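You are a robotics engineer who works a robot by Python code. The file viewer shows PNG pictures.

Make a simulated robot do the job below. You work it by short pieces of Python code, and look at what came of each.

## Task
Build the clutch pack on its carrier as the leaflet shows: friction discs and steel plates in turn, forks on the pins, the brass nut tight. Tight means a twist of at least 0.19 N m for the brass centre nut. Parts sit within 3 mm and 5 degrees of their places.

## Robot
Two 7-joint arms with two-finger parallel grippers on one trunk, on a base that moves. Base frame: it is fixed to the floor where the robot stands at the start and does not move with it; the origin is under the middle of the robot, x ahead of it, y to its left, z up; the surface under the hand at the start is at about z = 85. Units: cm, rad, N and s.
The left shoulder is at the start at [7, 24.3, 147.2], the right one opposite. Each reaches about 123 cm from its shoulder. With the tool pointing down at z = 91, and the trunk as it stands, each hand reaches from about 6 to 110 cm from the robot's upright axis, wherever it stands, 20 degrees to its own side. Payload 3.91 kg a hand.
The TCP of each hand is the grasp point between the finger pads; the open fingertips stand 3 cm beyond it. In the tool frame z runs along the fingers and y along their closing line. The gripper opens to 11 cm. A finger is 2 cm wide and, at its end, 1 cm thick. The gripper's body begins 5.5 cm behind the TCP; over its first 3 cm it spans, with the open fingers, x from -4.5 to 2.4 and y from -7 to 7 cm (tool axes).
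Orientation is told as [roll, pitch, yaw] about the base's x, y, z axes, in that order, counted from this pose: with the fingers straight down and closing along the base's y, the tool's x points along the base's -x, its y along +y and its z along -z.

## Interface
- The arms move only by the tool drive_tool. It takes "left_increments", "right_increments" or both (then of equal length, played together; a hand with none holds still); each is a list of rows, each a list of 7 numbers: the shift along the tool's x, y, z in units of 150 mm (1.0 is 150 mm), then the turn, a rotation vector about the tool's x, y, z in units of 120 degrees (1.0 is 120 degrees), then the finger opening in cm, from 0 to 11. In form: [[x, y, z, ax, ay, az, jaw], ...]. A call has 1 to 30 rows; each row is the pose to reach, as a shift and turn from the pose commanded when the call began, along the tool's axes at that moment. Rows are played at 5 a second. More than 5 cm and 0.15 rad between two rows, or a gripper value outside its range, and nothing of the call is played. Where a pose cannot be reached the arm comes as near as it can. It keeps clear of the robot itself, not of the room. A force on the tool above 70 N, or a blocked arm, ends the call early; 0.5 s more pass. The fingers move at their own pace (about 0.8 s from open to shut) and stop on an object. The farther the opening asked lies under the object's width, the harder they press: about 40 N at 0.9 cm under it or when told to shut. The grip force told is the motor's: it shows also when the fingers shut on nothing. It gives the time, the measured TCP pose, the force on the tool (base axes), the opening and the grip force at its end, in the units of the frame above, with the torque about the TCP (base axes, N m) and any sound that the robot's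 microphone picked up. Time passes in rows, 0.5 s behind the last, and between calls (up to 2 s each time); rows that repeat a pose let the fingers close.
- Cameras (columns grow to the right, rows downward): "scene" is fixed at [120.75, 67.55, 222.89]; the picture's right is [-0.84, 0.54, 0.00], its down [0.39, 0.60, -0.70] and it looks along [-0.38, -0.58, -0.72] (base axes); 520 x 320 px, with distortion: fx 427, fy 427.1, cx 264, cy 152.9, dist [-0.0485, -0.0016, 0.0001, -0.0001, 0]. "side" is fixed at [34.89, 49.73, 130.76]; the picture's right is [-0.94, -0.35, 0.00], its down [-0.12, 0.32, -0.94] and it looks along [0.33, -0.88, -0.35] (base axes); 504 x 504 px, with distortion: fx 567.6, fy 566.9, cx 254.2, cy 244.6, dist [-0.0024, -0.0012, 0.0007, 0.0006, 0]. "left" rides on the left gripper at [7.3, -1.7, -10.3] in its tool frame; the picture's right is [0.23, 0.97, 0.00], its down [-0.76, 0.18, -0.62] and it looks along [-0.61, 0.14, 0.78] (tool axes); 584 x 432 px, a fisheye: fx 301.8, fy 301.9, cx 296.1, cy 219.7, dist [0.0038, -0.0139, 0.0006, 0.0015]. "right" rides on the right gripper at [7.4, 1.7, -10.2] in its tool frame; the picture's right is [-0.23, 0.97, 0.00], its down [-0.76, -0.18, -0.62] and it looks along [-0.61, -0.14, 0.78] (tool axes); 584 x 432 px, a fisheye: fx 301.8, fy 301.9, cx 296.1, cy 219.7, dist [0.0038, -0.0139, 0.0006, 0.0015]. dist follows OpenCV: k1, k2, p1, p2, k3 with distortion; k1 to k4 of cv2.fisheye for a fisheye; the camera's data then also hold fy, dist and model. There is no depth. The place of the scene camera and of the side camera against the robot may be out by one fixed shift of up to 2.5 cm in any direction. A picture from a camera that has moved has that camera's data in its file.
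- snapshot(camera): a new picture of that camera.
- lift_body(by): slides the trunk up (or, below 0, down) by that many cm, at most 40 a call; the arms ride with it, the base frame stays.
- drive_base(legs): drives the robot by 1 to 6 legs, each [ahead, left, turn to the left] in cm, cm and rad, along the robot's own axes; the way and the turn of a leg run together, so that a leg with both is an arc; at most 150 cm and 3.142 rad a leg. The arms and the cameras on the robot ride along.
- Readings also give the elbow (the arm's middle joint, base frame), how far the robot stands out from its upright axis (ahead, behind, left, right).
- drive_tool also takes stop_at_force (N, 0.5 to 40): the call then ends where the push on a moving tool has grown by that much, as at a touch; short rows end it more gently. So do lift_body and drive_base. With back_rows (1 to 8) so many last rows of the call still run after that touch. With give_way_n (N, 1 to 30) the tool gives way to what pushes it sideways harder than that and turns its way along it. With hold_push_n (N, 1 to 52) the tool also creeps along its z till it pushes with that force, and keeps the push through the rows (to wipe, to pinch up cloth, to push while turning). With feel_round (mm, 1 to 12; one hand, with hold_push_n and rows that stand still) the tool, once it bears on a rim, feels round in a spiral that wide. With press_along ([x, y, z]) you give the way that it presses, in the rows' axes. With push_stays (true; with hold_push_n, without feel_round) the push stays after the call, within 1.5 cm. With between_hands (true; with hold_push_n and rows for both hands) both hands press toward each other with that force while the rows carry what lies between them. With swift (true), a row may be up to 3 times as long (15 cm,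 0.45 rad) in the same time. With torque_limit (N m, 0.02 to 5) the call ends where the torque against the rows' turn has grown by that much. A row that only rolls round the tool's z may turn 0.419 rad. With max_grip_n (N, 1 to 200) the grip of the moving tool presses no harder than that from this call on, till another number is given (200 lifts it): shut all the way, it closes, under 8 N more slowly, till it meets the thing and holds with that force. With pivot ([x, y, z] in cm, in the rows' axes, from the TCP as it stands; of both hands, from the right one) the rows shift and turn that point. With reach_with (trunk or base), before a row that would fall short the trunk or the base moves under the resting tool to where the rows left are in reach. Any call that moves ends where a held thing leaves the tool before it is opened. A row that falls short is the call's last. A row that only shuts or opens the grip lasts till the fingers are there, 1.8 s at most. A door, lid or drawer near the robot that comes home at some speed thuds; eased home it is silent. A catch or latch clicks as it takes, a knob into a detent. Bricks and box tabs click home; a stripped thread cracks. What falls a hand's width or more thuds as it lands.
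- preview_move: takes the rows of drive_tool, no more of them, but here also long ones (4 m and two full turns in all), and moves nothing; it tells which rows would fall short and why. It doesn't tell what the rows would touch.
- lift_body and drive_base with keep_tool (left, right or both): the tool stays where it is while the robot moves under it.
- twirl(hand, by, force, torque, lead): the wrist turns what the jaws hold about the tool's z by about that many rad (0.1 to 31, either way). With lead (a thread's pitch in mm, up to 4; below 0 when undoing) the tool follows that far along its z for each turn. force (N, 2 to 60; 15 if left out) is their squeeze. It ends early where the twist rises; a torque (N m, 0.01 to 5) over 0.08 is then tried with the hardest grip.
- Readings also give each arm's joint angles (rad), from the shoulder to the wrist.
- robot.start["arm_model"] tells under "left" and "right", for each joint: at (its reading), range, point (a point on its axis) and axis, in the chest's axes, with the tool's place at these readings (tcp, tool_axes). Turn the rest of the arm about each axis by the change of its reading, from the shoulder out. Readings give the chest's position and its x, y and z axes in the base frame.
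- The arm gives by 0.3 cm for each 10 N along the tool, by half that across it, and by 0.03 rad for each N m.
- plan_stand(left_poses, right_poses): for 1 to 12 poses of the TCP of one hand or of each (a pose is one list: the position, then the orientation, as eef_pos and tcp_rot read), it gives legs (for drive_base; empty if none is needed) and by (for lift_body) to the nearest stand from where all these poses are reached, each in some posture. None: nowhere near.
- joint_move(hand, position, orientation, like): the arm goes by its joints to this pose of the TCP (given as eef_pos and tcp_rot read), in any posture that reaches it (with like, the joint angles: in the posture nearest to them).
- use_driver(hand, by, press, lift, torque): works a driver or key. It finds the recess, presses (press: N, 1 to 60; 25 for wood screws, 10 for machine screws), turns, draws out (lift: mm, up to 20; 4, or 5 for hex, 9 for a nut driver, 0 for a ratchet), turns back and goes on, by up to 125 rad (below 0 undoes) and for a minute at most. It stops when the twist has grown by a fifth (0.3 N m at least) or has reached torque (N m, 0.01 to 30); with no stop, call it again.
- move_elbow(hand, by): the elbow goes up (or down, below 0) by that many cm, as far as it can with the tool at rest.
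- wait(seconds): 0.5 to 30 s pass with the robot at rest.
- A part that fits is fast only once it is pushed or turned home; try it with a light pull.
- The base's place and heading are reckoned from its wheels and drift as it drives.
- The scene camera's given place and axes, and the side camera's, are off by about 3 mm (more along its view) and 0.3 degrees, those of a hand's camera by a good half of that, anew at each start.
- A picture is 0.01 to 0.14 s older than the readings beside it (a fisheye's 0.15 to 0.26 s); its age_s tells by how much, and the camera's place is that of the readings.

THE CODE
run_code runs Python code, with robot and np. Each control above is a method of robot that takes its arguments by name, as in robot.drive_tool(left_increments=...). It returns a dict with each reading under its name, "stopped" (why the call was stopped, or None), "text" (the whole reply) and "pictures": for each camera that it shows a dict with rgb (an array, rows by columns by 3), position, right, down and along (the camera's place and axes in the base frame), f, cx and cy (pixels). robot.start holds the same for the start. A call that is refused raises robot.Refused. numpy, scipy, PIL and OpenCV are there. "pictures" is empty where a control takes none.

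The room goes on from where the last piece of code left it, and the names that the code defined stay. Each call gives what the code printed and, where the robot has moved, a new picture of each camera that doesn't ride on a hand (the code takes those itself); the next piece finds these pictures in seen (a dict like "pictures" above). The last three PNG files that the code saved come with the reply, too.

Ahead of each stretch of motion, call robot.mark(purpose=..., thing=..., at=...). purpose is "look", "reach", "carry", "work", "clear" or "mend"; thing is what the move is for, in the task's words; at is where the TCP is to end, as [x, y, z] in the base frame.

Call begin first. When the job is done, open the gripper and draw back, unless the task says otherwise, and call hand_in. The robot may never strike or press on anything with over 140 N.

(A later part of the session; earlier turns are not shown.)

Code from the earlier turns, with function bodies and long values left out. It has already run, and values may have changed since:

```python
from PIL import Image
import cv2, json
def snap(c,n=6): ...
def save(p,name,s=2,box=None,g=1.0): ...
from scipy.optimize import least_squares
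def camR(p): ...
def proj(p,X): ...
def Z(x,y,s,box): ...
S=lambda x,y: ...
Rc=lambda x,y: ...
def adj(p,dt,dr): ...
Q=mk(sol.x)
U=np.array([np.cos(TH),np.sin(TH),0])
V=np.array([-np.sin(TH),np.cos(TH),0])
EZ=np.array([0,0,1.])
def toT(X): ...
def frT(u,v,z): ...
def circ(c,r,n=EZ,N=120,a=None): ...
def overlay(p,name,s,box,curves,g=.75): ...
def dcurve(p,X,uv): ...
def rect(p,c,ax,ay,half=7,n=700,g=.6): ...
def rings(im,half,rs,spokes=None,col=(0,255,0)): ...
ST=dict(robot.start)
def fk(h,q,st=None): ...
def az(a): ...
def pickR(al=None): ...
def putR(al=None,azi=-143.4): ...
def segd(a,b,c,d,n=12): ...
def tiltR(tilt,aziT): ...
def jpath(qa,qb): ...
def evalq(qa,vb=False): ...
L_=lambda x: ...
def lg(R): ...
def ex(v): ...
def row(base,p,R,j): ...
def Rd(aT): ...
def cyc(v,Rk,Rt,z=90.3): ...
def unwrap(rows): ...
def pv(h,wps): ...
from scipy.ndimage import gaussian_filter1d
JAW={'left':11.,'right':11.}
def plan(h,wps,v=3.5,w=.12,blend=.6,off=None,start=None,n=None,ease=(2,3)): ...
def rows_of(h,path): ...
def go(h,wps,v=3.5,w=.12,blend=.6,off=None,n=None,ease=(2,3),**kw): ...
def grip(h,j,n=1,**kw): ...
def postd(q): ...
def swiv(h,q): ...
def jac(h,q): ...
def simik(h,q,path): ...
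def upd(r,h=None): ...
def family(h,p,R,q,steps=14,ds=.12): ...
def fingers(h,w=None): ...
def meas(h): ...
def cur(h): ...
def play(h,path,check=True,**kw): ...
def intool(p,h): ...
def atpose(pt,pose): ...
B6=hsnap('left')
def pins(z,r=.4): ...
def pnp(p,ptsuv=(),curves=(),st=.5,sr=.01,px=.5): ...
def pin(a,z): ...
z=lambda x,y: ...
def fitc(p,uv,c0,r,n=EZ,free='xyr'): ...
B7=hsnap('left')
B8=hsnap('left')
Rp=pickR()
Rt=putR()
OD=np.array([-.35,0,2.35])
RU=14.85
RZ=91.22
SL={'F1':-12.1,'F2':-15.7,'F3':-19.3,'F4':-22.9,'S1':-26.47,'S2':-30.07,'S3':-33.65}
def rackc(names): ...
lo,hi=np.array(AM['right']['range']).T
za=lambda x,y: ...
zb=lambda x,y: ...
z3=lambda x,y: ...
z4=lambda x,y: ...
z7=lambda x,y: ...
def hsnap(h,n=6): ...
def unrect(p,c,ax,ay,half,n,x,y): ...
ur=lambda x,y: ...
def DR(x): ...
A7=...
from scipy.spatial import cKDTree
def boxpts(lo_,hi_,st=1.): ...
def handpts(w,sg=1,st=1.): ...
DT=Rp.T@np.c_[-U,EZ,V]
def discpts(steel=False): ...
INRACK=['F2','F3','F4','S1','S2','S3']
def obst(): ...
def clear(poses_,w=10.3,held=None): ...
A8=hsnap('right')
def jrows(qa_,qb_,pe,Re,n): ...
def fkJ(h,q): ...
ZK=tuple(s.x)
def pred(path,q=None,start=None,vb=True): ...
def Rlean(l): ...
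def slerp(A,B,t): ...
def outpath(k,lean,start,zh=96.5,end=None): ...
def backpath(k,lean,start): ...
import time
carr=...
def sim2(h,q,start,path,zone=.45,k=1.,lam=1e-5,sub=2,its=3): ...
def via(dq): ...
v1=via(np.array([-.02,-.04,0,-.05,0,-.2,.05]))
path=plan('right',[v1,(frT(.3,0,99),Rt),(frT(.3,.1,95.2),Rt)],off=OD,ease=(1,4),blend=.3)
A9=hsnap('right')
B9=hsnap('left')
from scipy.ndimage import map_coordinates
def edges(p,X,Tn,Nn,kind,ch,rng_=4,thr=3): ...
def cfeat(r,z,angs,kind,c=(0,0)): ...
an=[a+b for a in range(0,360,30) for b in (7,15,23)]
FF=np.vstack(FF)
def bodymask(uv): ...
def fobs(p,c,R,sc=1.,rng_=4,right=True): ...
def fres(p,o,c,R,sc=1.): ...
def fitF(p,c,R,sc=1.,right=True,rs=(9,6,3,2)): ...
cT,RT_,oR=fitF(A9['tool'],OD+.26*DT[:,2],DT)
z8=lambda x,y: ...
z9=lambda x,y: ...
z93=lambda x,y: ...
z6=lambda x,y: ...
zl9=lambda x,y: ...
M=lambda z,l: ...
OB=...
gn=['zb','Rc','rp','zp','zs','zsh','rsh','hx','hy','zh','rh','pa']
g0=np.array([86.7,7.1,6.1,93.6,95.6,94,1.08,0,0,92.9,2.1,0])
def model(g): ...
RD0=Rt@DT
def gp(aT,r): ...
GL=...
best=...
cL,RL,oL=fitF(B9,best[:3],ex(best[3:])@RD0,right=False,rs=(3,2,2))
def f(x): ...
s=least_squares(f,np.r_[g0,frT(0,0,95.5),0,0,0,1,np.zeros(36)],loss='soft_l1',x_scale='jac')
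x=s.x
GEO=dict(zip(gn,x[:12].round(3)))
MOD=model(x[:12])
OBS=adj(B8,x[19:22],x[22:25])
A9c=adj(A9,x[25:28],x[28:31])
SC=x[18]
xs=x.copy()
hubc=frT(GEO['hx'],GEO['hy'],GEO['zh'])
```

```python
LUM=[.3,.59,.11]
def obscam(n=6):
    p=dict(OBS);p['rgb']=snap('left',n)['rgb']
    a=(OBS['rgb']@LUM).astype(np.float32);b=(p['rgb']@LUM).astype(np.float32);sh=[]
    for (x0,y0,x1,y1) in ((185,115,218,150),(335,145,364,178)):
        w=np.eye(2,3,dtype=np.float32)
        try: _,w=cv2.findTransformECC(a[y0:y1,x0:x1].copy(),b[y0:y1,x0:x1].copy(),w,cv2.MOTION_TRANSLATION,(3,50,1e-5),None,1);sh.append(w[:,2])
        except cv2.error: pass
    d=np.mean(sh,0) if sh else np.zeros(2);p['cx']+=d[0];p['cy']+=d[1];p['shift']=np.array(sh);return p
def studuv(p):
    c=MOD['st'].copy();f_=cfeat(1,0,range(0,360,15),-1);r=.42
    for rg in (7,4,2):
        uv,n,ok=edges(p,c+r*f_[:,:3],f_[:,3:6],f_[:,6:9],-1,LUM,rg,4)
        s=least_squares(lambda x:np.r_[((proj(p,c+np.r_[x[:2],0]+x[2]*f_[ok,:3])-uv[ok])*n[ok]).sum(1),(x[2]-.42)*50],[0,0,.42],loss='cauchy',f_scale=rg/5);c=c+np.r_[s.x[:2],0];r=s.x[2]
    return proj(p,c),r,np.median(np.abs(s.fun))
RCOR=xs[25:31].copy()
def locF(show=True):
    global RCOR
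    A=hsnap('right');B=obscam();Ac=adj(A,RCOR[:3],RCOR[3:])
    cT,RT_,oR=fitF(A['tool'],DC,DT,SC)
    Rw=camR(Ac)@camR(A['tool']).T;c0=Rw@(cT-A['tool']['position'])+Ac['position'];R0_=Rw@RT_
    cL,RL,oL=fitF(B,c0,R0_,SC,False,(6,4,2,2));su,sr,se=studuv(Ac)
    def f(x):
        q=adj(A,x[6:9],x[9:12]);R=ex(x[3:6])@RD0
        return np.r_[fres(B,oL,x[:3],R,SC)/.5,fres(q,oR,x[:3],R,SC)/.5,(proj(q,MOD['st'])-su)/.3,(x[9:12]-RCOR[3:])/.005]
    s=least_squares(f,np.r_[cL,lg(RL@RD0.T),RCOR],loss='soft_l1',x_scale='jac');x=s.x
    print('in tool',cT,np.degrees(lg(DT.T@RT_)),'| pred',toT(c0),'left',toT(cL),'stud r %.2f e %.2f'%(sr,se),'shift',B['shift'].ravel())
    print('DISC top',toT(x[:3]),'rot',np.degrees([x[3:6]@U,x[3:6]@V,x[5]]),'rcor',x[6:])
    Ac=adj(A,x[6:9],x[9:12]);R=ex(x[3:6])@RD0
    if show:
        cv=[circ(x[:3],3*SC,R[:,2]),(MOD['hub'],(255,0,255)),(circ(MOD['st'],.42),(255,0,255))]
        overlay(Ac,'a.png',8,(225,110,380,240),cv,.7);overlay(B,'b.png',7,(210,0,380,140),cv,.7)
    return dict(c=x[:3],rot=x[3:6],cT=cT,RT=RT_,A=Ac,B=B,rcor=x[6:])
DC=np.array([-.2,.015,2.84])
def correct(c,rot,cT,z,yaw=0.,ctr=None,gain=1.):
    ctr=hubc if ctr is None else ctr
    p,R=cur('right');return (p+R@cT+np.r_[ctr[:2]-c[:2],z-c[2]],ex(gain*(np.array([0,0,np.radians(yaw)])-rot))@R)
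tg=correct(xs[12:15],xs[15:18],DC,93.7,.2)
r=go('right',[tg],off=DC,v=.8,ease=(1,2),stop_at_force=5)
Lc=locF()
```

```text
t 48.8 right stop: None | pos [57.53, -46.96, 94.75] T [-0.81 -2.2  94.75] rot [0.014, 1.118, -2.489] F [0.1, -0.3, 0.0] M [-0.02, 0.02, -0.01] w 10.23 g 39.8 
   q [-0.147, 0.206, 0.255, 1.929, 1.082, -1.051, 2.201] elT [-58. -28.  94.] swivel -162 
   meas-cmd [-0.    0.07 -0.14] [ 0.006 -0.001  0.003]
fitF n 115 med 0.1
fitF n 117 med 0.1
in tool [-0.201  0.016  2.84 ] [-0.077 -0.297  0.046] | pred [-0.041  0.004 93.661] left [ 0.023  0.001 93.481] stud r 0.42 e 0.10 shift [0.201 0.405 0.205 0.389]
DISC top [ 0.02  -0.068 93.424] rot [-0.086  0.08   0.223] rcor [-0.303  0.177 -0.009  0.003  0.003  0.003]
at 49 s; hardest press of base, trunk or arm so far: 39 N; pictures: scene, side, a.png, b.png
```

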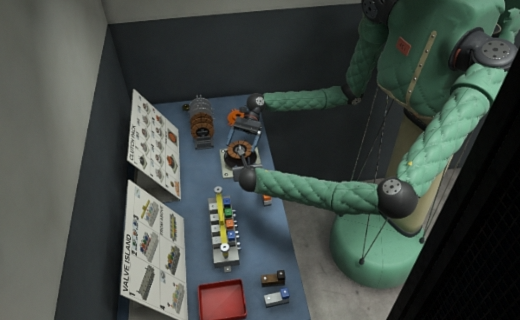

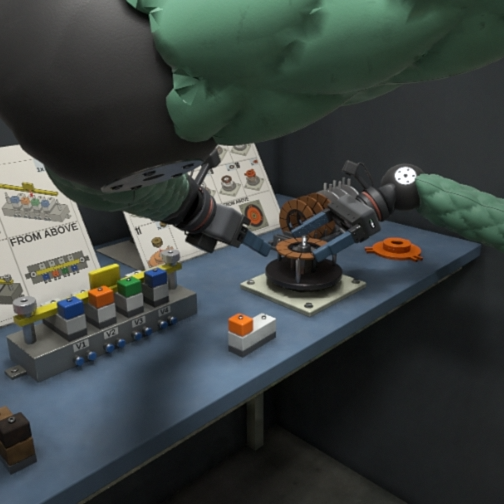

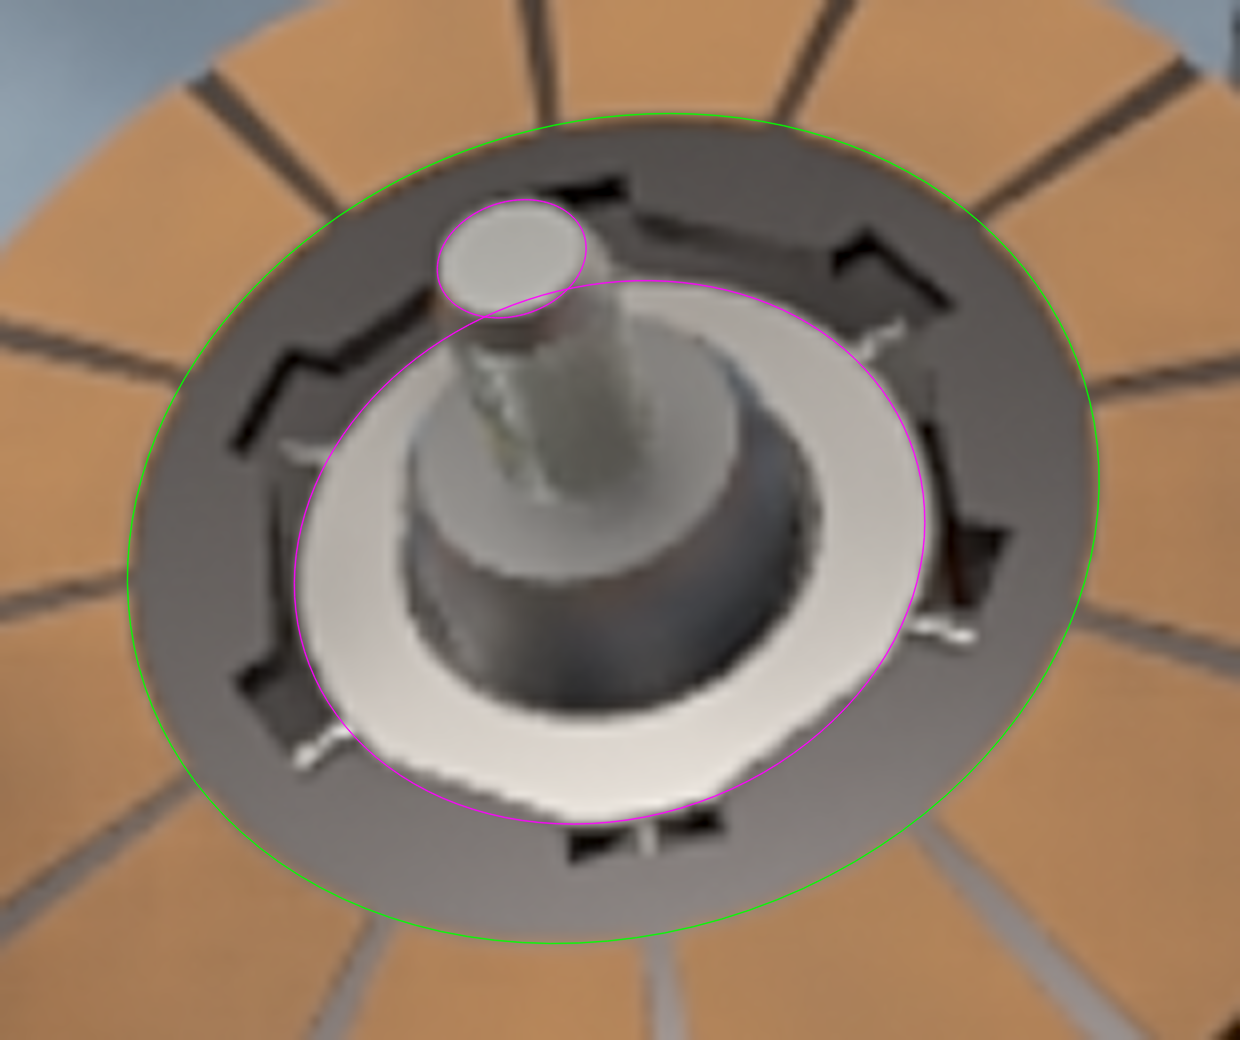

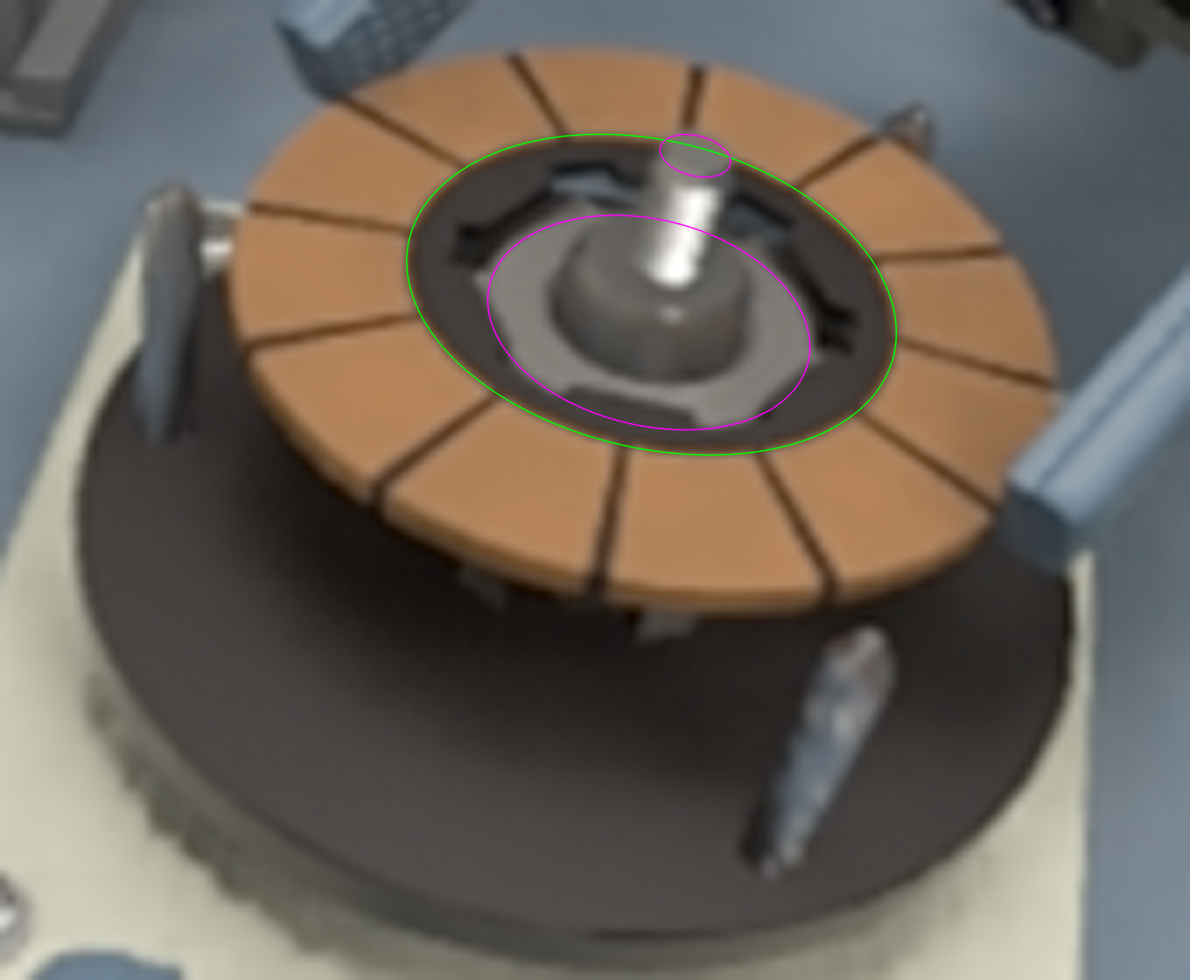

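```python
RCOR=Lc['rcor']
tg=correct(Lc['c'],Lc['rot'],Lc['cT'],93.1,.2,gain=0)
r=go('right',[tg,(tg[0]-3.15*EZ,tg[1])],off=Lc['cT'],v=.45,ease=(2,2),blend=0,stop_at_force=4)
Lc=locF()
```

```text
t 51.1 right stop: None | pos [57.41, -47.08, 91.5] T [-0.87 -2.36 91.5 ] rot [0.016, 1.118, -2.487] F [-0.1, -0.1, -0.2] M [-0.01, 0.02, 0.02] w 10.23 g 40.1 
   q [-0.155, 0.194, 0.25, 1.873, 1.105, -1.016, 2.135] elT [-59. -28.  94.] swivel -162 
   meas-cmd [-0.01 -0.16  0.13] [ 0.004 -0.001  0.002]
fitF n 96 med 0.1
fitF n 106 med 0.11
in tool [-0.173  0.019  2.802] [-0.035 -0.384  0.072] | pred [-0.048 -0.079 90.019] left [-0.039  0.047 90.212] stud r 0.40 e 0.13 shift [0.184 0.5   0.171 0.437]
DISC top [-0.047 -0.092 90.077] rot [-0.531 -0.1    0.388] rcor [-0.305  0.267  0.091 -0.006  0.002  0.005]
at 51 s; hardest press of base, trunk or arm so far: 39 N; pictures: scene, side, a.png, b.png
```

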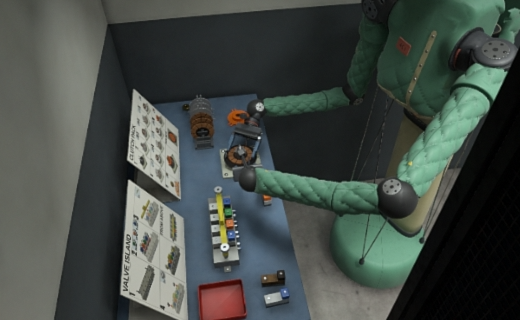

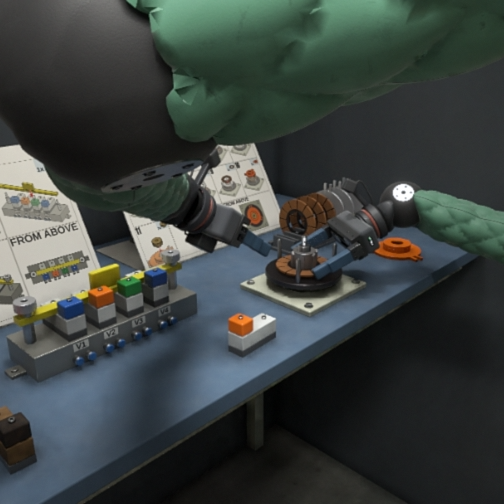

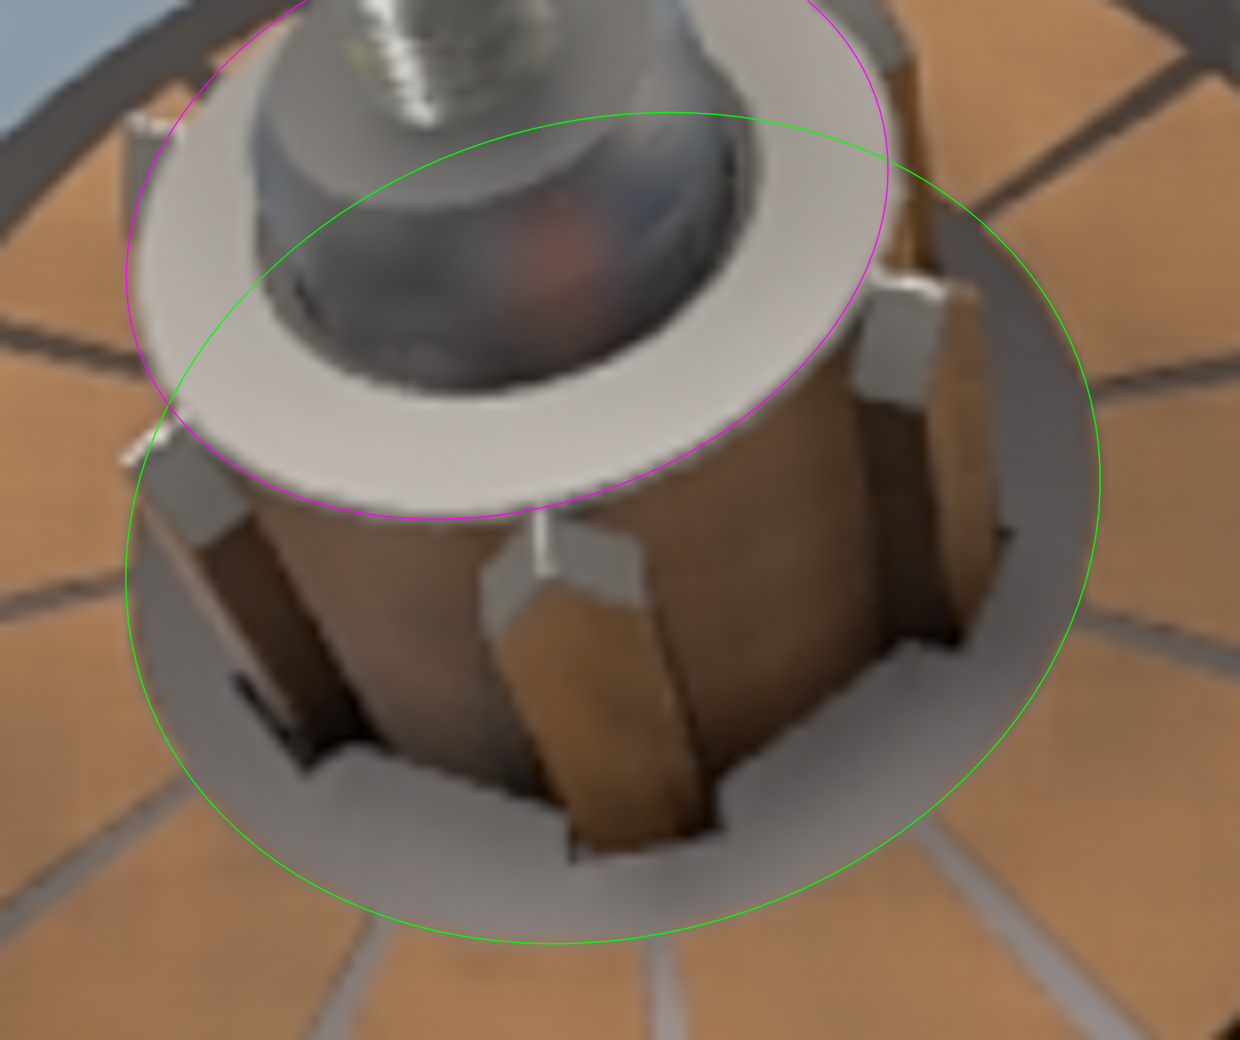

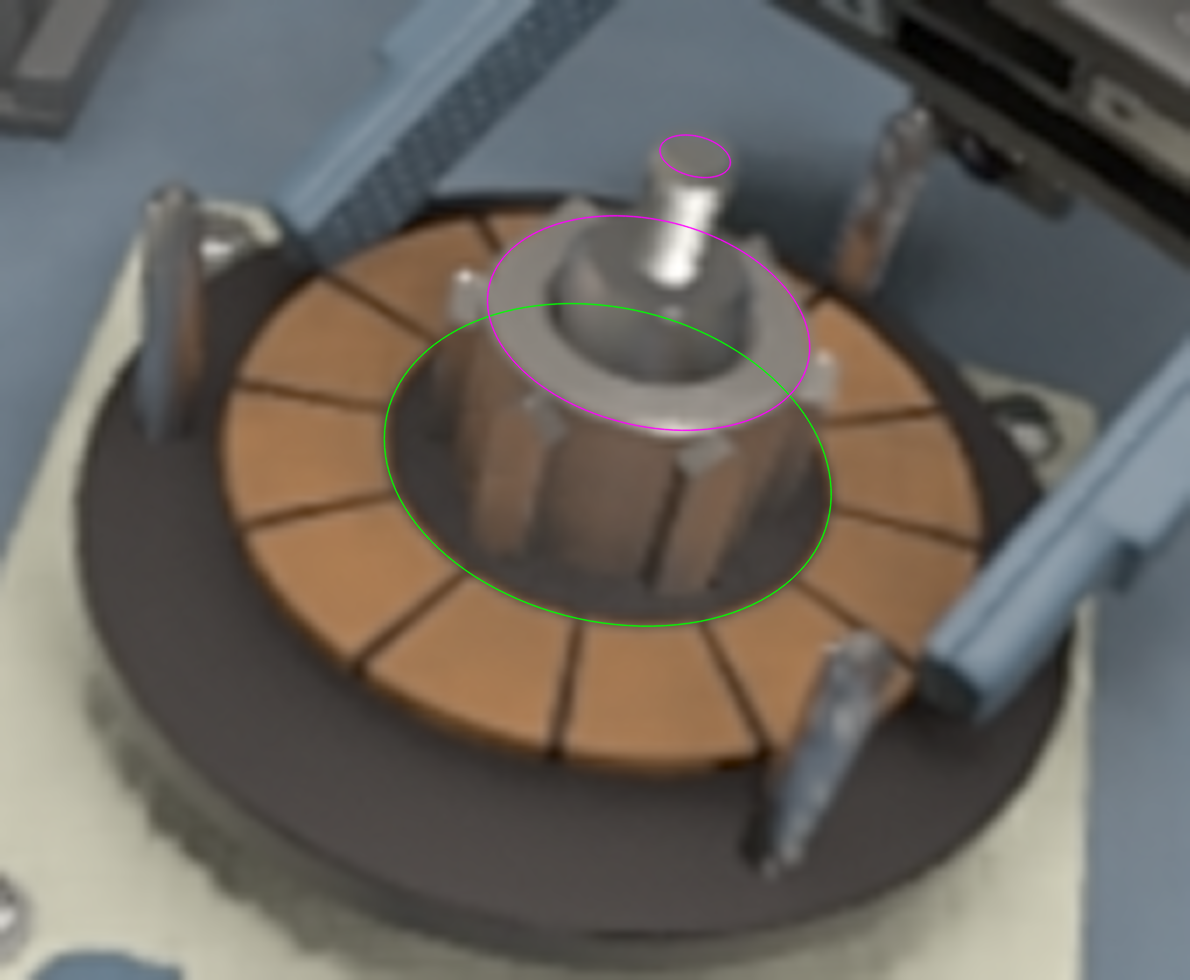

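```python
from scipy.ndimage import distance_transform_edt
ROFF=.56*U-.1*V-.22*EZ;OD=np.array([-.3,0,2.5])
RPUT=cur('right')[1];CPUT=cur('right')[0]+RPUT@Lc['cT']-Lc['c'];print('put offset',CPUT@U,CPUT@V,CPUT[2])
def discpts(steel=False):
    X=np.vstack([circ([0,0,z],r,EZ,60) for r in (3,4,5.2) for z in (-.25,.25)])
    if steel: X=np.vstack([X]+[boxpts([5,-1.05,-.2],[6.8,1.05,.2],.5)@ex([0,0,np.radians(a)]).T for a in (90,210,330)])
    return X
G0=np.array([-30,-50,84.]);GS=.25
def field():
    X=toT(np.vstack([t.data for t in obst().values()]));g=np.ones((300,360,200),bool);i=np.round((X-G0)/GS).astype(int);i=i[((i>=0)&(i<g.shape)).all(1)];g[tuple(i.T)]=False;g[:,:8]=False;g[:,:,:5]=False
    return (distance_transform_edt(g)*GS).astype(np.float32)
def fclear(F,path,X):
    out=[]
    for x in path:
        i=np.clip(np.round((toT(X@x[1].T+x[0])-G0)/GS).astype(int),0,np.array(F.shape)-1);out.append(F[i[:,0],i[:,1],i[:,2]].min())
    return np.array(out)
def cem(cost,x0,sg,it=14,n=40,seed=0):
    rg=np.random.default_rng(seed);m=np.array(x0,float);sg=np.array(sg,float);best=(cost(m),m.copy())
    for k in range(it):
        X=m+sg*rg.standard_normal((n,len(m)));X[0]=best[1];X[1]=m;c=np.array([cost(x) for x in X]);i=np.argsort(c)[:n//5]
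        if c[i[0]]<best[0]: best=(c[i[0]],X[i[0]].copy())
        sg=.6*sg+.4*np.sqrt(((X[i]-m)**2).mean(0));m=X[i].mean(0)
    return best
TV=lambda x:x[0]*U+x[1]*V+x[2]*EZ
def pcost(path,start,q,F,X,need,vb=False,elim=-33.5):
    Qs=sim2('right',q,start,path,*ZK,1e-4,1,3);el=np.array([toT(fk('right',x)[2][3])[1] for x in Qs]);mg=min(np.minimum(x-lo,hi-x).min() for x in Qs)
    cl=fclear(F,path,X);pp=[start]+list(path);nd=np.array([need(x) for x in path])
    L=sum(np.linalg.norm(a[0]-b[0]) for a,b in zip(pp,pp[1:]));A=sum(np.linalg.norm(cv2.Rodrigues(a[1].T@b[1])[0]) for a,b in zip(pp,pp[1:]))
    if vb: print('n',len(path),'L %.0f A %.2f mg %.2f'%(L,A,mg),'\n el',el.round(0),'\n cl',cl.round(1),'\n q',Qs[-1].round(2))
    return L+15*A+6*max(0,elim-el.min())+300*max(0,.06-mg)+30*np.maximum(0,nd-cl).sum()+20*max(0,len(path)-28)+100*max(0,-.2-min(x[1] for x in Qs))
def backw(x,c,start):
    s0=start[0]+start[1]@OD;R2=ex(TV(x[7:10]))@Rp
    return [(s0+2.5*EZ-1.0*az(36.6),start[1]),(frT(*x[0:3]),slerp(start[1],R2,x[3])),(c+TV(x[4:7]),R2),(c+TV([x[10],0,x[11]]),Rlean(x[12])),(c+3*EZ,Rp)]
XH=handpts(11,1,1.)
def optback(k,x0=None,it=12):
    F=field();c=frT(RU,SL[k],RZ)+ROFF;start=cur('right');q=ST['right_joint angles'];s0=start[0]
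    need=lambda x:.4 if (np.linalg.norm(x[0]-s0)<3 or np.linalg.norm(x[0]+x[1]@OD-c)<4.5) else 1.3
    mk_=lambda x:plan('right',backw(x,c,start),off=OD,start=start,w=.135,ease=(1,2))
    b=cem(lambda x:pcost(mk_(x),start,q,F,XH,need),x0 if x0 is not None else [0,-3,98,.2,-6,0,9.5,0,-.95,0,0,6,8],[1.5,2,1,.1,1.5,3,1,.15,.15,.15,.7,.7,5],it,36)
    print(b);path=mk_(b[1]);pcost(path,start,q,F,XH,need,True);return b[1],path
JAW['right']=11.
t0=time.time();xb,pathb=optback('S1');print(time.time()-t0)
```

```text
put offset 0.42330809779970197 -0.06040956023608242 -0.051076680077528636
(np.float64(76.70082283820918), array([ 2.596, -7.854, 97.398,  0.197, -6.293,  7.753,  8.447,  0.359, -1.378, -0.043, -1.588,  5.522,  9.088]))
n 24 L 34 A 2.80 mg 0.06 
 el [-28. -30. -31. -31. -31. -30. -29. -27. -26. -24. -21. -19. -20. -22. -23. -24. -25. -26. -26. -27. -27. -26. -26. -25.] 
 cl [1.8 1.4 1.7 1.3 1.8 3.2 4.2 5.3 6.1 5.2 3.8 2.5 2.3 2.5 2.2 2.4 2.8 2.6 2.6 2.  2.2 1.3 0.9 0.8] 
 q [ 0.34  0.35  0.2   1.51 -0.21 -1.95  1.59]
13.21414589881897
at 51 s; hardest press of base, trunk or arm so far: 39 N; pictures: none, as the robot has not moved
```

```python
_ob=obst
def obst():
    o=_ob();o['orange']=cKDTree(np.vstack([circ(frT(-2.5,-29,z),r,N=50) for r,z in ((6.8,85.8),(5,85.8),(2.8,87.5),(1.3,87.5))]));return o
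def foreclear(F,Qs,start,q):
    o=start[0]-fk('right',q)[0];out=[]
    for x in Qs:
        pt=fk('right',x)[2];X=np.linspace(pt[5],pt[3],25)+o
        i=np.clip(np.round((toT(X)-G0)/GS).astype(int),0,np.array(F.shape)-1);m=toT(X)[:,0]>-20;out.append((F[i[:,0],i[:,1],i[:,2]]-np.linspace(4.5,6,25))[m].min() if m.any() else 9)
    return np.array(out)
def pcost(path,start,q,F,X,need,vb=False,elim=-33.5):
    Qs=sim2('right',q,start,path,*ZK,1e-4,1,3);el=np.array([toT(fk('right',x)[2][3])[1] for x in Qs]);mg=min(np.minimum(x-lo,hi-x).min() for x in Qs)
    cl=fclear(F,path,X);pp=[start]+list(path);nd=np.array([need(x) for x in path]);fc=foreclear(F,Qs,start,q)
    L=sum(np.linalg.norm(a[0]-b[0]) for a,b in zip(pp,pp[1:]));A=sum(np.linalg.norm(cv2.Rodrigues(a[1].T@b[1])[0]) for a,b in zip(pp,pp[1:]))
    if vb: print('n',len(path),'L %.0f A %.2f mg %.2f fore %.1f'%(L,A,mg,fc.min()),'\n el',el.round(0),'\n cl',cl.round(1),'\n q',Qs[-1].round(2));return dict(el=el.min(),mg=mg,fore=fc.min(),viol=np.maximum(0,nd-cl).max())
    return L+15*A+6*max(0,elim-el.min())+300*max(0,.05-mg)+30*np.maximum(0,nd-cl).sum()+20*max(0,len(path)-27)+100*max(0,-.2-min(x[1] for x in Qs))+30*np.maximum(0,2.5-fc).sum()
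def optback(k,x0=None,it=12):
    F=field();c=frT(RU,SL[k],RZ)+ROFF;start=cur('right');q=ST['right_joint angles'];s0=start[0]
    need=lambda x:.4 if (np.linalg.norm(x[0]-s0)<3 or np.linalg.norm(x[0]+x[1]@OD-c)<4.5) else 1.5
    mk_=lambda x:plan('right',backw(x,c,start),off=OD,start=start,w=.135,ease=(2,2))
    b=cem(lambda x:pcost(mk_(x),start,q,F,XH,need),x0 if x0 is not None else [0,-3,98,.2,-6,0,9.5,0,-.95,0,0,6,8],[1.5,2,1,.1,1.5,3,1,.15,.15,.15,.7,.7,5],it,36)
    print(b);path=mk_(b[1]);inf=pcost(path,start,q,F,XH,need,True);return b[1],path,inf
xb,pathb,inf=optback('S1',xb,22);print(inf)
def okp(inf): return inf['el']>-35.5 and inf['mg']>.02 and inf['fore']>2 and inf['viol']<.3
if okp(inf):
    robot.mark(purpose='clear',thing='first friction disc',at=L_(pathb[2][0]))
    grip('right',11)
    robot.mark(purpose='reach',thing='first steel plate',at=L_(frT(RU,SL['S1'],RZ)+ROFF-Rp@OD))
    r=play('right',pathb)
    A10=hsnap('right');B10=obscam()
    c=frT(RU,SL['S1'],RZ)+ROFF
    overlay(A10,'a.png',4,(140,50,480,290),[circ(c+.2*V,5.2,V),circ(c+3.83*V,5.2,V)])
    cL,RL,_=fitF(B10,frT(0,0,89.5),RD0,SC,False,(4,2,2));print(toT(cL),np.degrees(lg(RL@RD0.T)));save(B10,'b.png',7,(210,0,380,140),.7)
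```

```text
(np.float64(71.79733067510274), array([ 2.769, -8.404, 97.555,  0.123, -6.57 , 10.326,  6.635,  0.576, -1.14 , -0.017, -1.259,  3.641, 17.334]))
n 23 L 33 A 2.43 mg 0.04 fore 9.4 
 el [-28. -29. -31. -32. -33. -33. -33. -33. -32. -31. -29. -28. -29. -30. -31. -32. -33. -33. -34. -33. -33. -32. -32.] 
 cl [1.2 1.9 1.7 1.8 1.7 2.2 3.5 4.5 4.9 5.5 5.2 3.8 3.2 2.8 2.8 2.2 2.2 1.6 1.4 1.1 1.  0.8 0.8] 
 q [ 0.32  0.49  0.04  1.51  0.01 -1.97  1.75]
{'el': np.float64(-33.50832108208204), 'mg': np.float64(0.041512148454094344), 'fore': np.float64(9.4375), 'viol': np.float64(0.0)}
t 51.6 right stop: None | pos [57.45, -46.86, 91.42] T [-0.92 -2.14 91.42] rot [0.013, 1.118, -2.491] F [0.2, 0.7, -0.2] M [0.03, 0.02, 0.0] w 10.99 g 0.2 
   q [-0.154, 0.195, 0.25, 1.871, 1.107, -1.016, 2.135] elT [-59. -28.  94.] swivel -162 
   extra {'left_mean force': [-0.22, -0.41, 0.03], 'right_mean force': [-0.07, 0.26, -0.3]}
t 56.7 right stop: None | pos [63.33, -74.52, 96.09] T [ 15.46 -25.19  96.09] rot [-0.001, -0.459, -1.976] F [-0.9, -0.3, -0.1] M [0.03, 0.03, -0.04] w 10.99 g 0.0 
   q [0.312, 0.489, 0.045, 1.522, -0.005, -1.969, 1.749] elT [-32. -32. 103.] swivel -152 
   meas-cmd [ 0.05  0.01 -0.03] [-0.004  0.003  0.003]
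fitF n 94 med 0.12
[-0.012  0.106 89.651] [-0.237  0.096  0.217]
at 57 s; hardest press of base, trunk or arm so far: 39 N; pictures: scene, side, a.png, b.png
```

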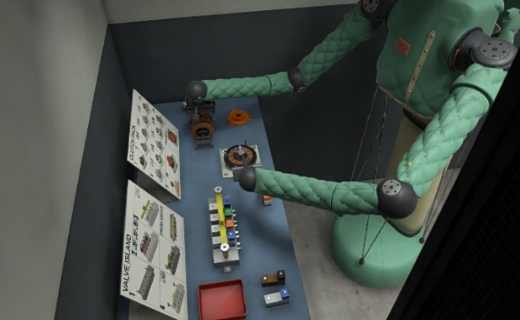

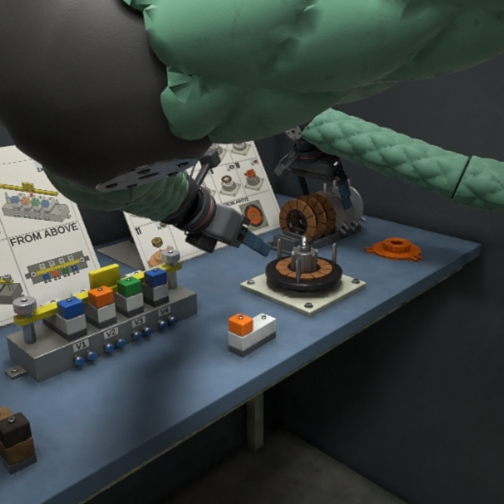

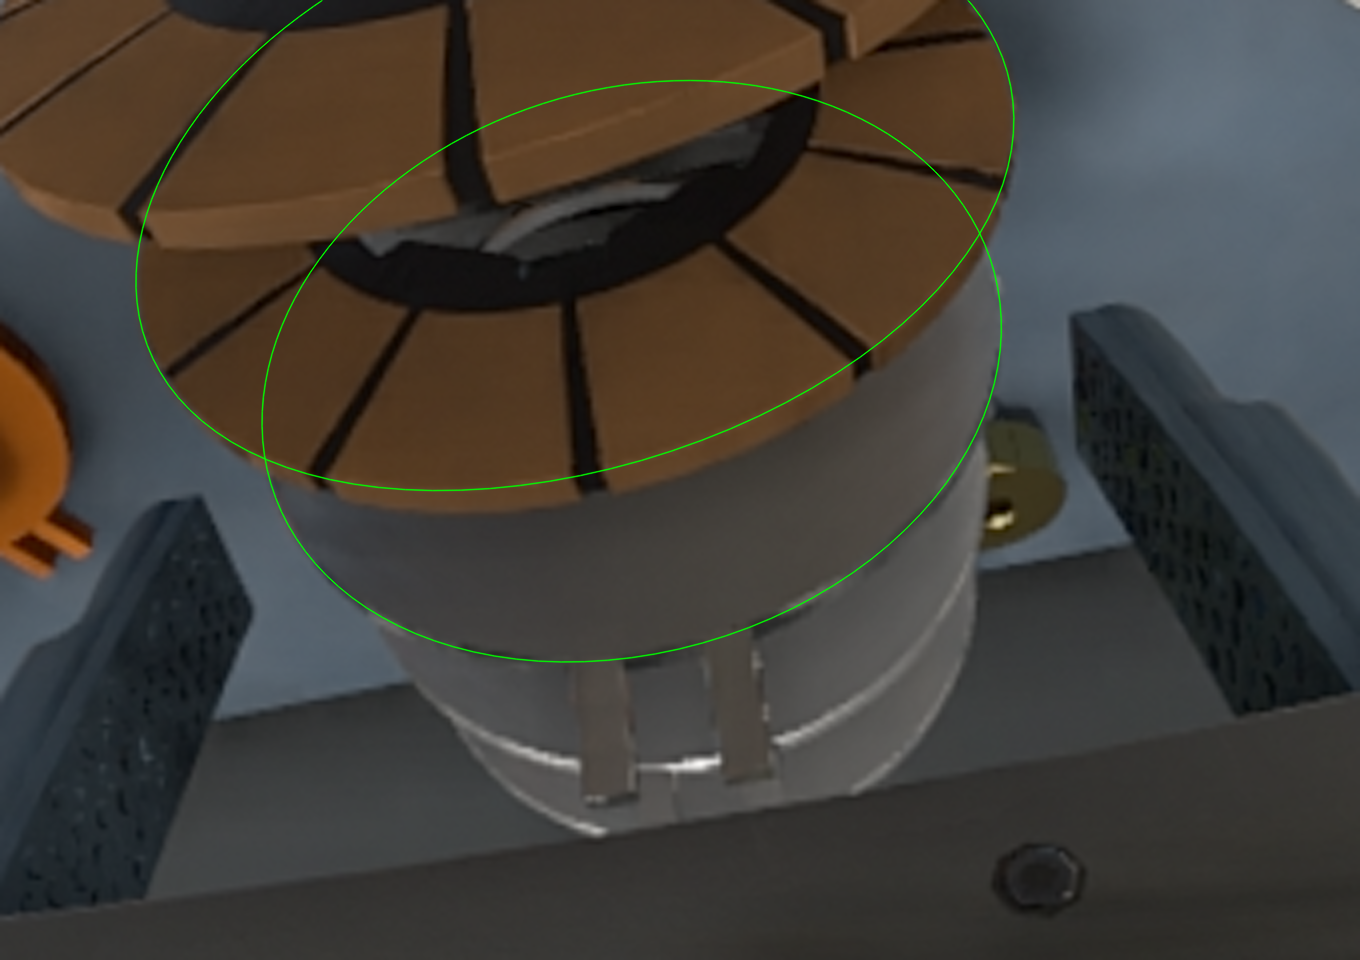

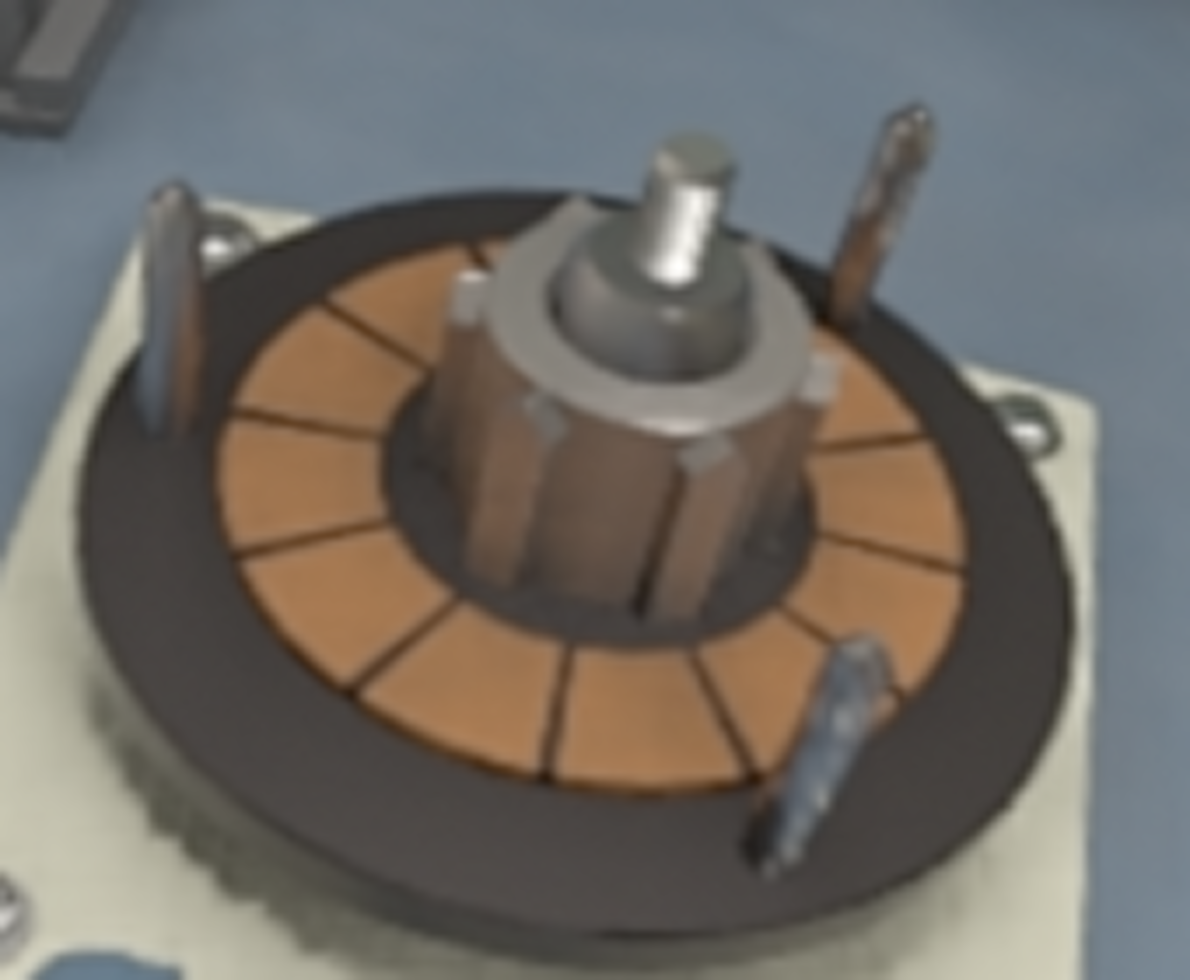

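```python
def pick(k,d=np.zeros(3)):
    c=frT(RU,SL[k],RZ)+ROFF+d
    path=plan('right',[(c,Rp)],off=OD,v=1.0,ease=(1,2));pred(path)
    r=play('right',path,stop_at_force=6)
    if r['stopped'] is None:
        r=grip('right',8.5);return 9.9<r['right_width']<10.6
    return False
def outw(x,c,e,Re):
    R2=ex(TV(x[7:10]))@Rp
    return [(c+3.2*EZ,Rp),(c+TV([x[10],0,x[11]]),Rlean(x[12])),(c+TV(x[4:7]),R2),(frT(*x[0:3]),slerp(Re,R2,x[3])),(e+2.3*EZ,Re),(e,Re)]
def optout(k,x0,zt,it=20):
    F=field();start=cur('right');c=start[0]+start[1]@OD;q=ST['right_joint angles'];e=frT(0,0,zt-.22)+CPUT
    X=np.vstack([handpts(10.3),discpts(k[0]=='S')@DT.T+OD])
    def need(x):
        p=x[0]+x[1]@OD
        return 0 if np.linalg.norm(p-c)<3.8 else (.4 if np.linalg.norm(p-e)<2.5 or np.linalg.norm(p-c)<5 else 1.3)
    mk_=lambda x:plan('right',outw(x,c,e,RPUT),off=OD,start=start,w=.135,v=3,ease=(2,3),blend=.4)
    b=cem(lambda x:pcost(mk_(x),start,q,F,X,need),x0,[1.5,2,1,.1,1.5,3,1,.15,.15,.15,.7,.7,5],it,36)
    print(b);path=mk_(b[1]);inf=pcost(path,start,q,F,X,need,True);print(inf);return b[1],path,inf
if pick('S1'):
    INRACK.remove('S1')
    A11=hsnap('right');overlay(A11,'a.png',4,(140,50,480,290),[circ(c+.2*V,5.2,V)])
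    xo,patho,inf=optout('S1',[2.7,-8,99,.15,-7,6,11,.4,-1.1,0,-2,7,30],94.8,25)
```

```text
elbow v [-32. -32. -32. -31. -31.] margin 0.05 q2min 0.48 end [ 0.3   0.48  0.04  1.48 -0.01 -1.92  1.76]
t 58.5 right stop: None | pos [63.26, -74.43, 93.01] T [ 15.36 -25.14  93.01] rot [0.001, -0.459, -1.976] F [0.2, 0.0, -0.4] M [0.01, 0.04, -0.01] w 10.99 g 0.0 
   q [0.302, 0.473, 0.044, 1.48, -0.016, -1.918, 1.759] elT [-33. -31. 103.] swivel -152 
   meas-cmd [-0.05  0.07 -0.11] [-0.005  0.001  0.004]
t 59.0 right stop: None | pos [63.24, -74.4, 93.0] T [ 15.33 -25.12  93.  ] rot [0.0, -0.456, -1.977] F [-1.4, 0.1, 1.0] M [0.03, 0.02, -0.02] w 10.26 g 39.7 
   q [0.302, 0.473, 0.045, 1.482, -0.014, -1.918, 1.758] elT [-33. -31. 103.] swivel -152 
   extra {'left_mean force': [0.0, 0.04, 0.19], 'right_mean force': [-0.17, -0.21, 0.7]}
(np.float64(64.85763500671072), array([ 2.838, -6.77 , 98.607,  0.022, -7.894,  0.806,  8.603,  0.365, -0.294, -0.199, -2.752,  3.79 ,  6.68 ]))
n 20 L 39 A 1.73 mg 0.05 fore 9.9 
 el [-31. -32. -33. -32. -31. -30. -28. -26. -24. -22. -21. -18. -16. -14. -12. -11. -10. -10. -11. -12.] 
 cl [0.  0.2 1.3 2.2 1.5 1.3 1.4 1.3 1.7 2.4 2.4 3.6 4.4 3.7 2.4 2.  1.4 2.2 1.2 0.5] 
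 q [-0.03 -0.08  0.48  1.95  0.93 -1.34  2.03]
{'el': np.float64(-32.68428238320965), 'mg': np.float64(0.05128753493549176), 'fore': np.float64(9.92233657836914), 'viol': np.float64(0.0)}
at 59 s; hardest press of base, trunk or arm so far: 39 N; pictures: scene, side, a.png
```

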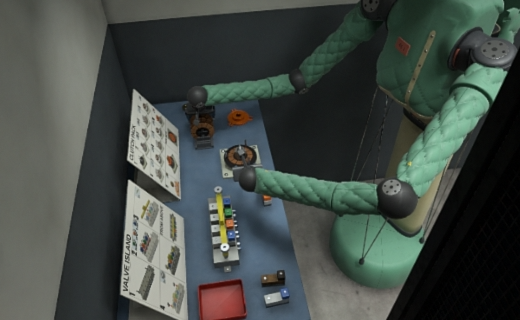

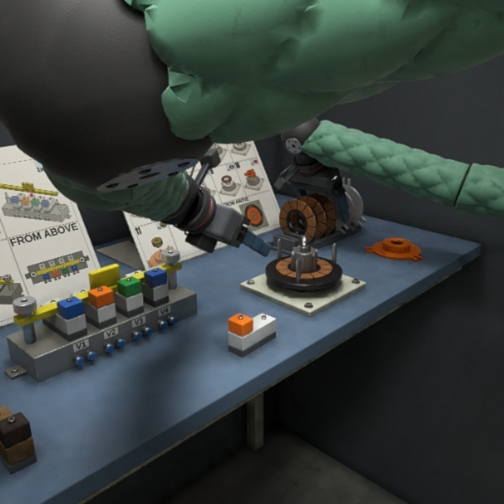

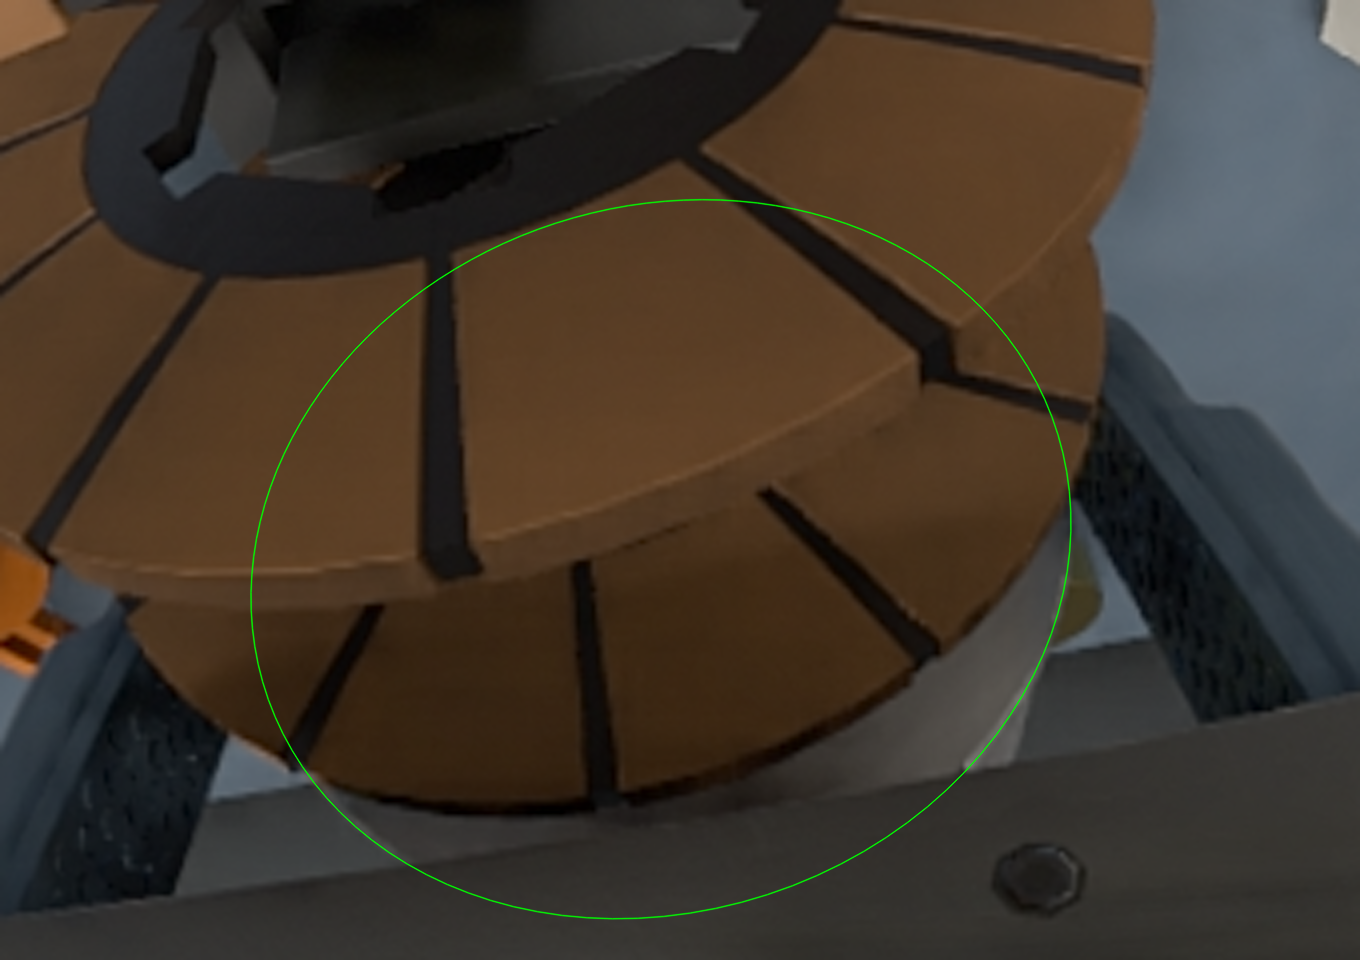

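```python
def halfrows(start,path):
    out=[];pp=[start]+list(path)
    for a,b in zip(pp,pp[1:]): out+=[((a[0]+b[0])/2,a[1]@cv2.Rodrigues(.5*cv2.Rodrigues(a[1].T@b[1])[0])[0]),b]
    return out
def pcost(path,start,q,F,X,need,vb=False,elim=-33.5):
    Qs=sim2('right',q,start,path,*ZK,1e-4,1,3);el=np.array([toT(fk('right',x)[2][3])[1] for x in Qs]);mg=min(np.minimum(x-lo,hi-x).min() for x in Qs)
    hr=halfrows(start,path);cl=fclear(F,hr,X);pp=[start]+list(path);nd=np.array([need(x) for x in hr]);fc=foreclear(F,Qs,start,q)
    L=sum(np.linalg.norm(a[0]-b[0]) for a,b in zip(pp,pp[1:]));A=sum(np.linalg.norm(cv2.Rodrigues(a[1].T@b[1])[0]) for a,b in zip(pp,pp[1:]))
    if vb: print('n',len(path),'L %.0f A %.2f mg %.2f fore %.1f'%(L,A,mg,fc.min()),'\n el',el.round(0),'\n cl',cl.round(1),'\n q',Qs[-1].round(2));return dict(el=el.min(),mg=mg,fore=fc.min(),viol=np.maximum(0,nd-cl).max())
    return L+15*A+6*max(0,elim-el.min())+300*max(0,.05-mg)+20*np.maximum(0,nd-cl).sum()+20*max(0,len(path)-27)+100*max(0,-.2-min(x[1] for x in Qs))+30*np.maximum(0,2.5-fc).sum()
def optout(k,x0,zt,it=20):
    F=field();start=cur('right');c=start[0]+start[1]@OD;q=ST['right_joint angles'];e=frT(0,0,zt-.22)+CPUT
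    X=np.vstack([handpts(10.3),discpts(k[0]=='S')@DT.T+OD])
    def need(x):
        p=x[0]+x[1]@OD
        return 0 if np.linalg.norm(p-c)<3.8 else (.4 if np.linalg.norm(p-e)<2.5 or np.linalg.norm(p-c)<5 else 1.9)
    mk_=lambda x:plan('right',outw(x,c,e,RPUT),off=OD,start=start,w=.135,v=3,ease=(3,3),blend=.5)
    b=cem(lambda x:pcost(mk_(x),start,q,F,X,need),x0,[1.5,2,1,.1,1.5,2,1,.12,.12,.12,.7,.7,5],it,36)
    print(b);path=mk_(b[1]);inf=pcost(path,start,q,F,X,need,True);print(inf);return b[1],path,inf
x0=xo.copy();x0[[2,6,11]]+=[.5,1,1.5]
xo,patho,inf=optout('S1',x0,94.8,20)
if okp(inf):
    robot.mark(purpose='carry',thing='first steel plate, forks on the pins',at=L_(frT(0,0,90.3)-Rt@OD))
    r=play('right',patho)
    A12=hsnap('right');B12=obscam();save(A12,'a.png',4,(140,50,480,290),.8);save(B12,'b.png',7,(200,0,390,140),.7)
```

```text
(np.float64(66.87326193805025), array([  2.426,  -5.32 , 100.571,   0.027,  -8.201,  -0.156,   9.079,   0.32 ,  -0.274,  -0.153,  -2.691,   5.178,   8.255]))
n 20 L 41 A 1.73 mg 0.06 fore 9.7 
 el [-31. -32. -32. -33. -32. -31. -30. -28. -25. -23. -21. -19. -17. -15. -12. -11. -10. -11. -12. -13.] 
 cl [0.2 0.  0.2 0.2 0.4 1.3 2.  2.4 2.3 2.2 2.2 2.2 2.  2.2 1.9 2.1 2.6 2.6 2.8 3.3 3.3 3.6 4.1 4.9 5.5 5.5 4.9 4.3 3.7 4.  3.8 3.5 2.8 2.2 2.  2.2 1.8
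 1.2 0.9 0.5] 
 q [-0.03 -0.08  0.48  1.95  0.94 -1.34  2.04]
{'el': np.float64(-32.95198282771426), 'mg': np.float64(0.05574503181067736), 'fore': np.float64(9.681903839111328), 'viol': np.float64(0.0)}
t 63.4 right stop: None | pos [57.77, -46.62, 96.04] T [-0.73 -1.8  96.04] rot [0.021, 1.118, -2.486] F [-0.5, -0.1, -1.6] M [-0.01, -0.01, 0.02] w 10.26 g 39.8 
   q [0.014, -0.155, 0.555, 1.946, 0.892, -1.412, 1.977] elT [-58.  -8.  93.] swivel 169 
   meas-cmd [-0.08  0.09  0.14] [ 0.001 -0.002 -0.002]
at 63 s; hardest press of base, trunk or arm so far: 39 N; pictures: scene, side, a.png, b.png
```

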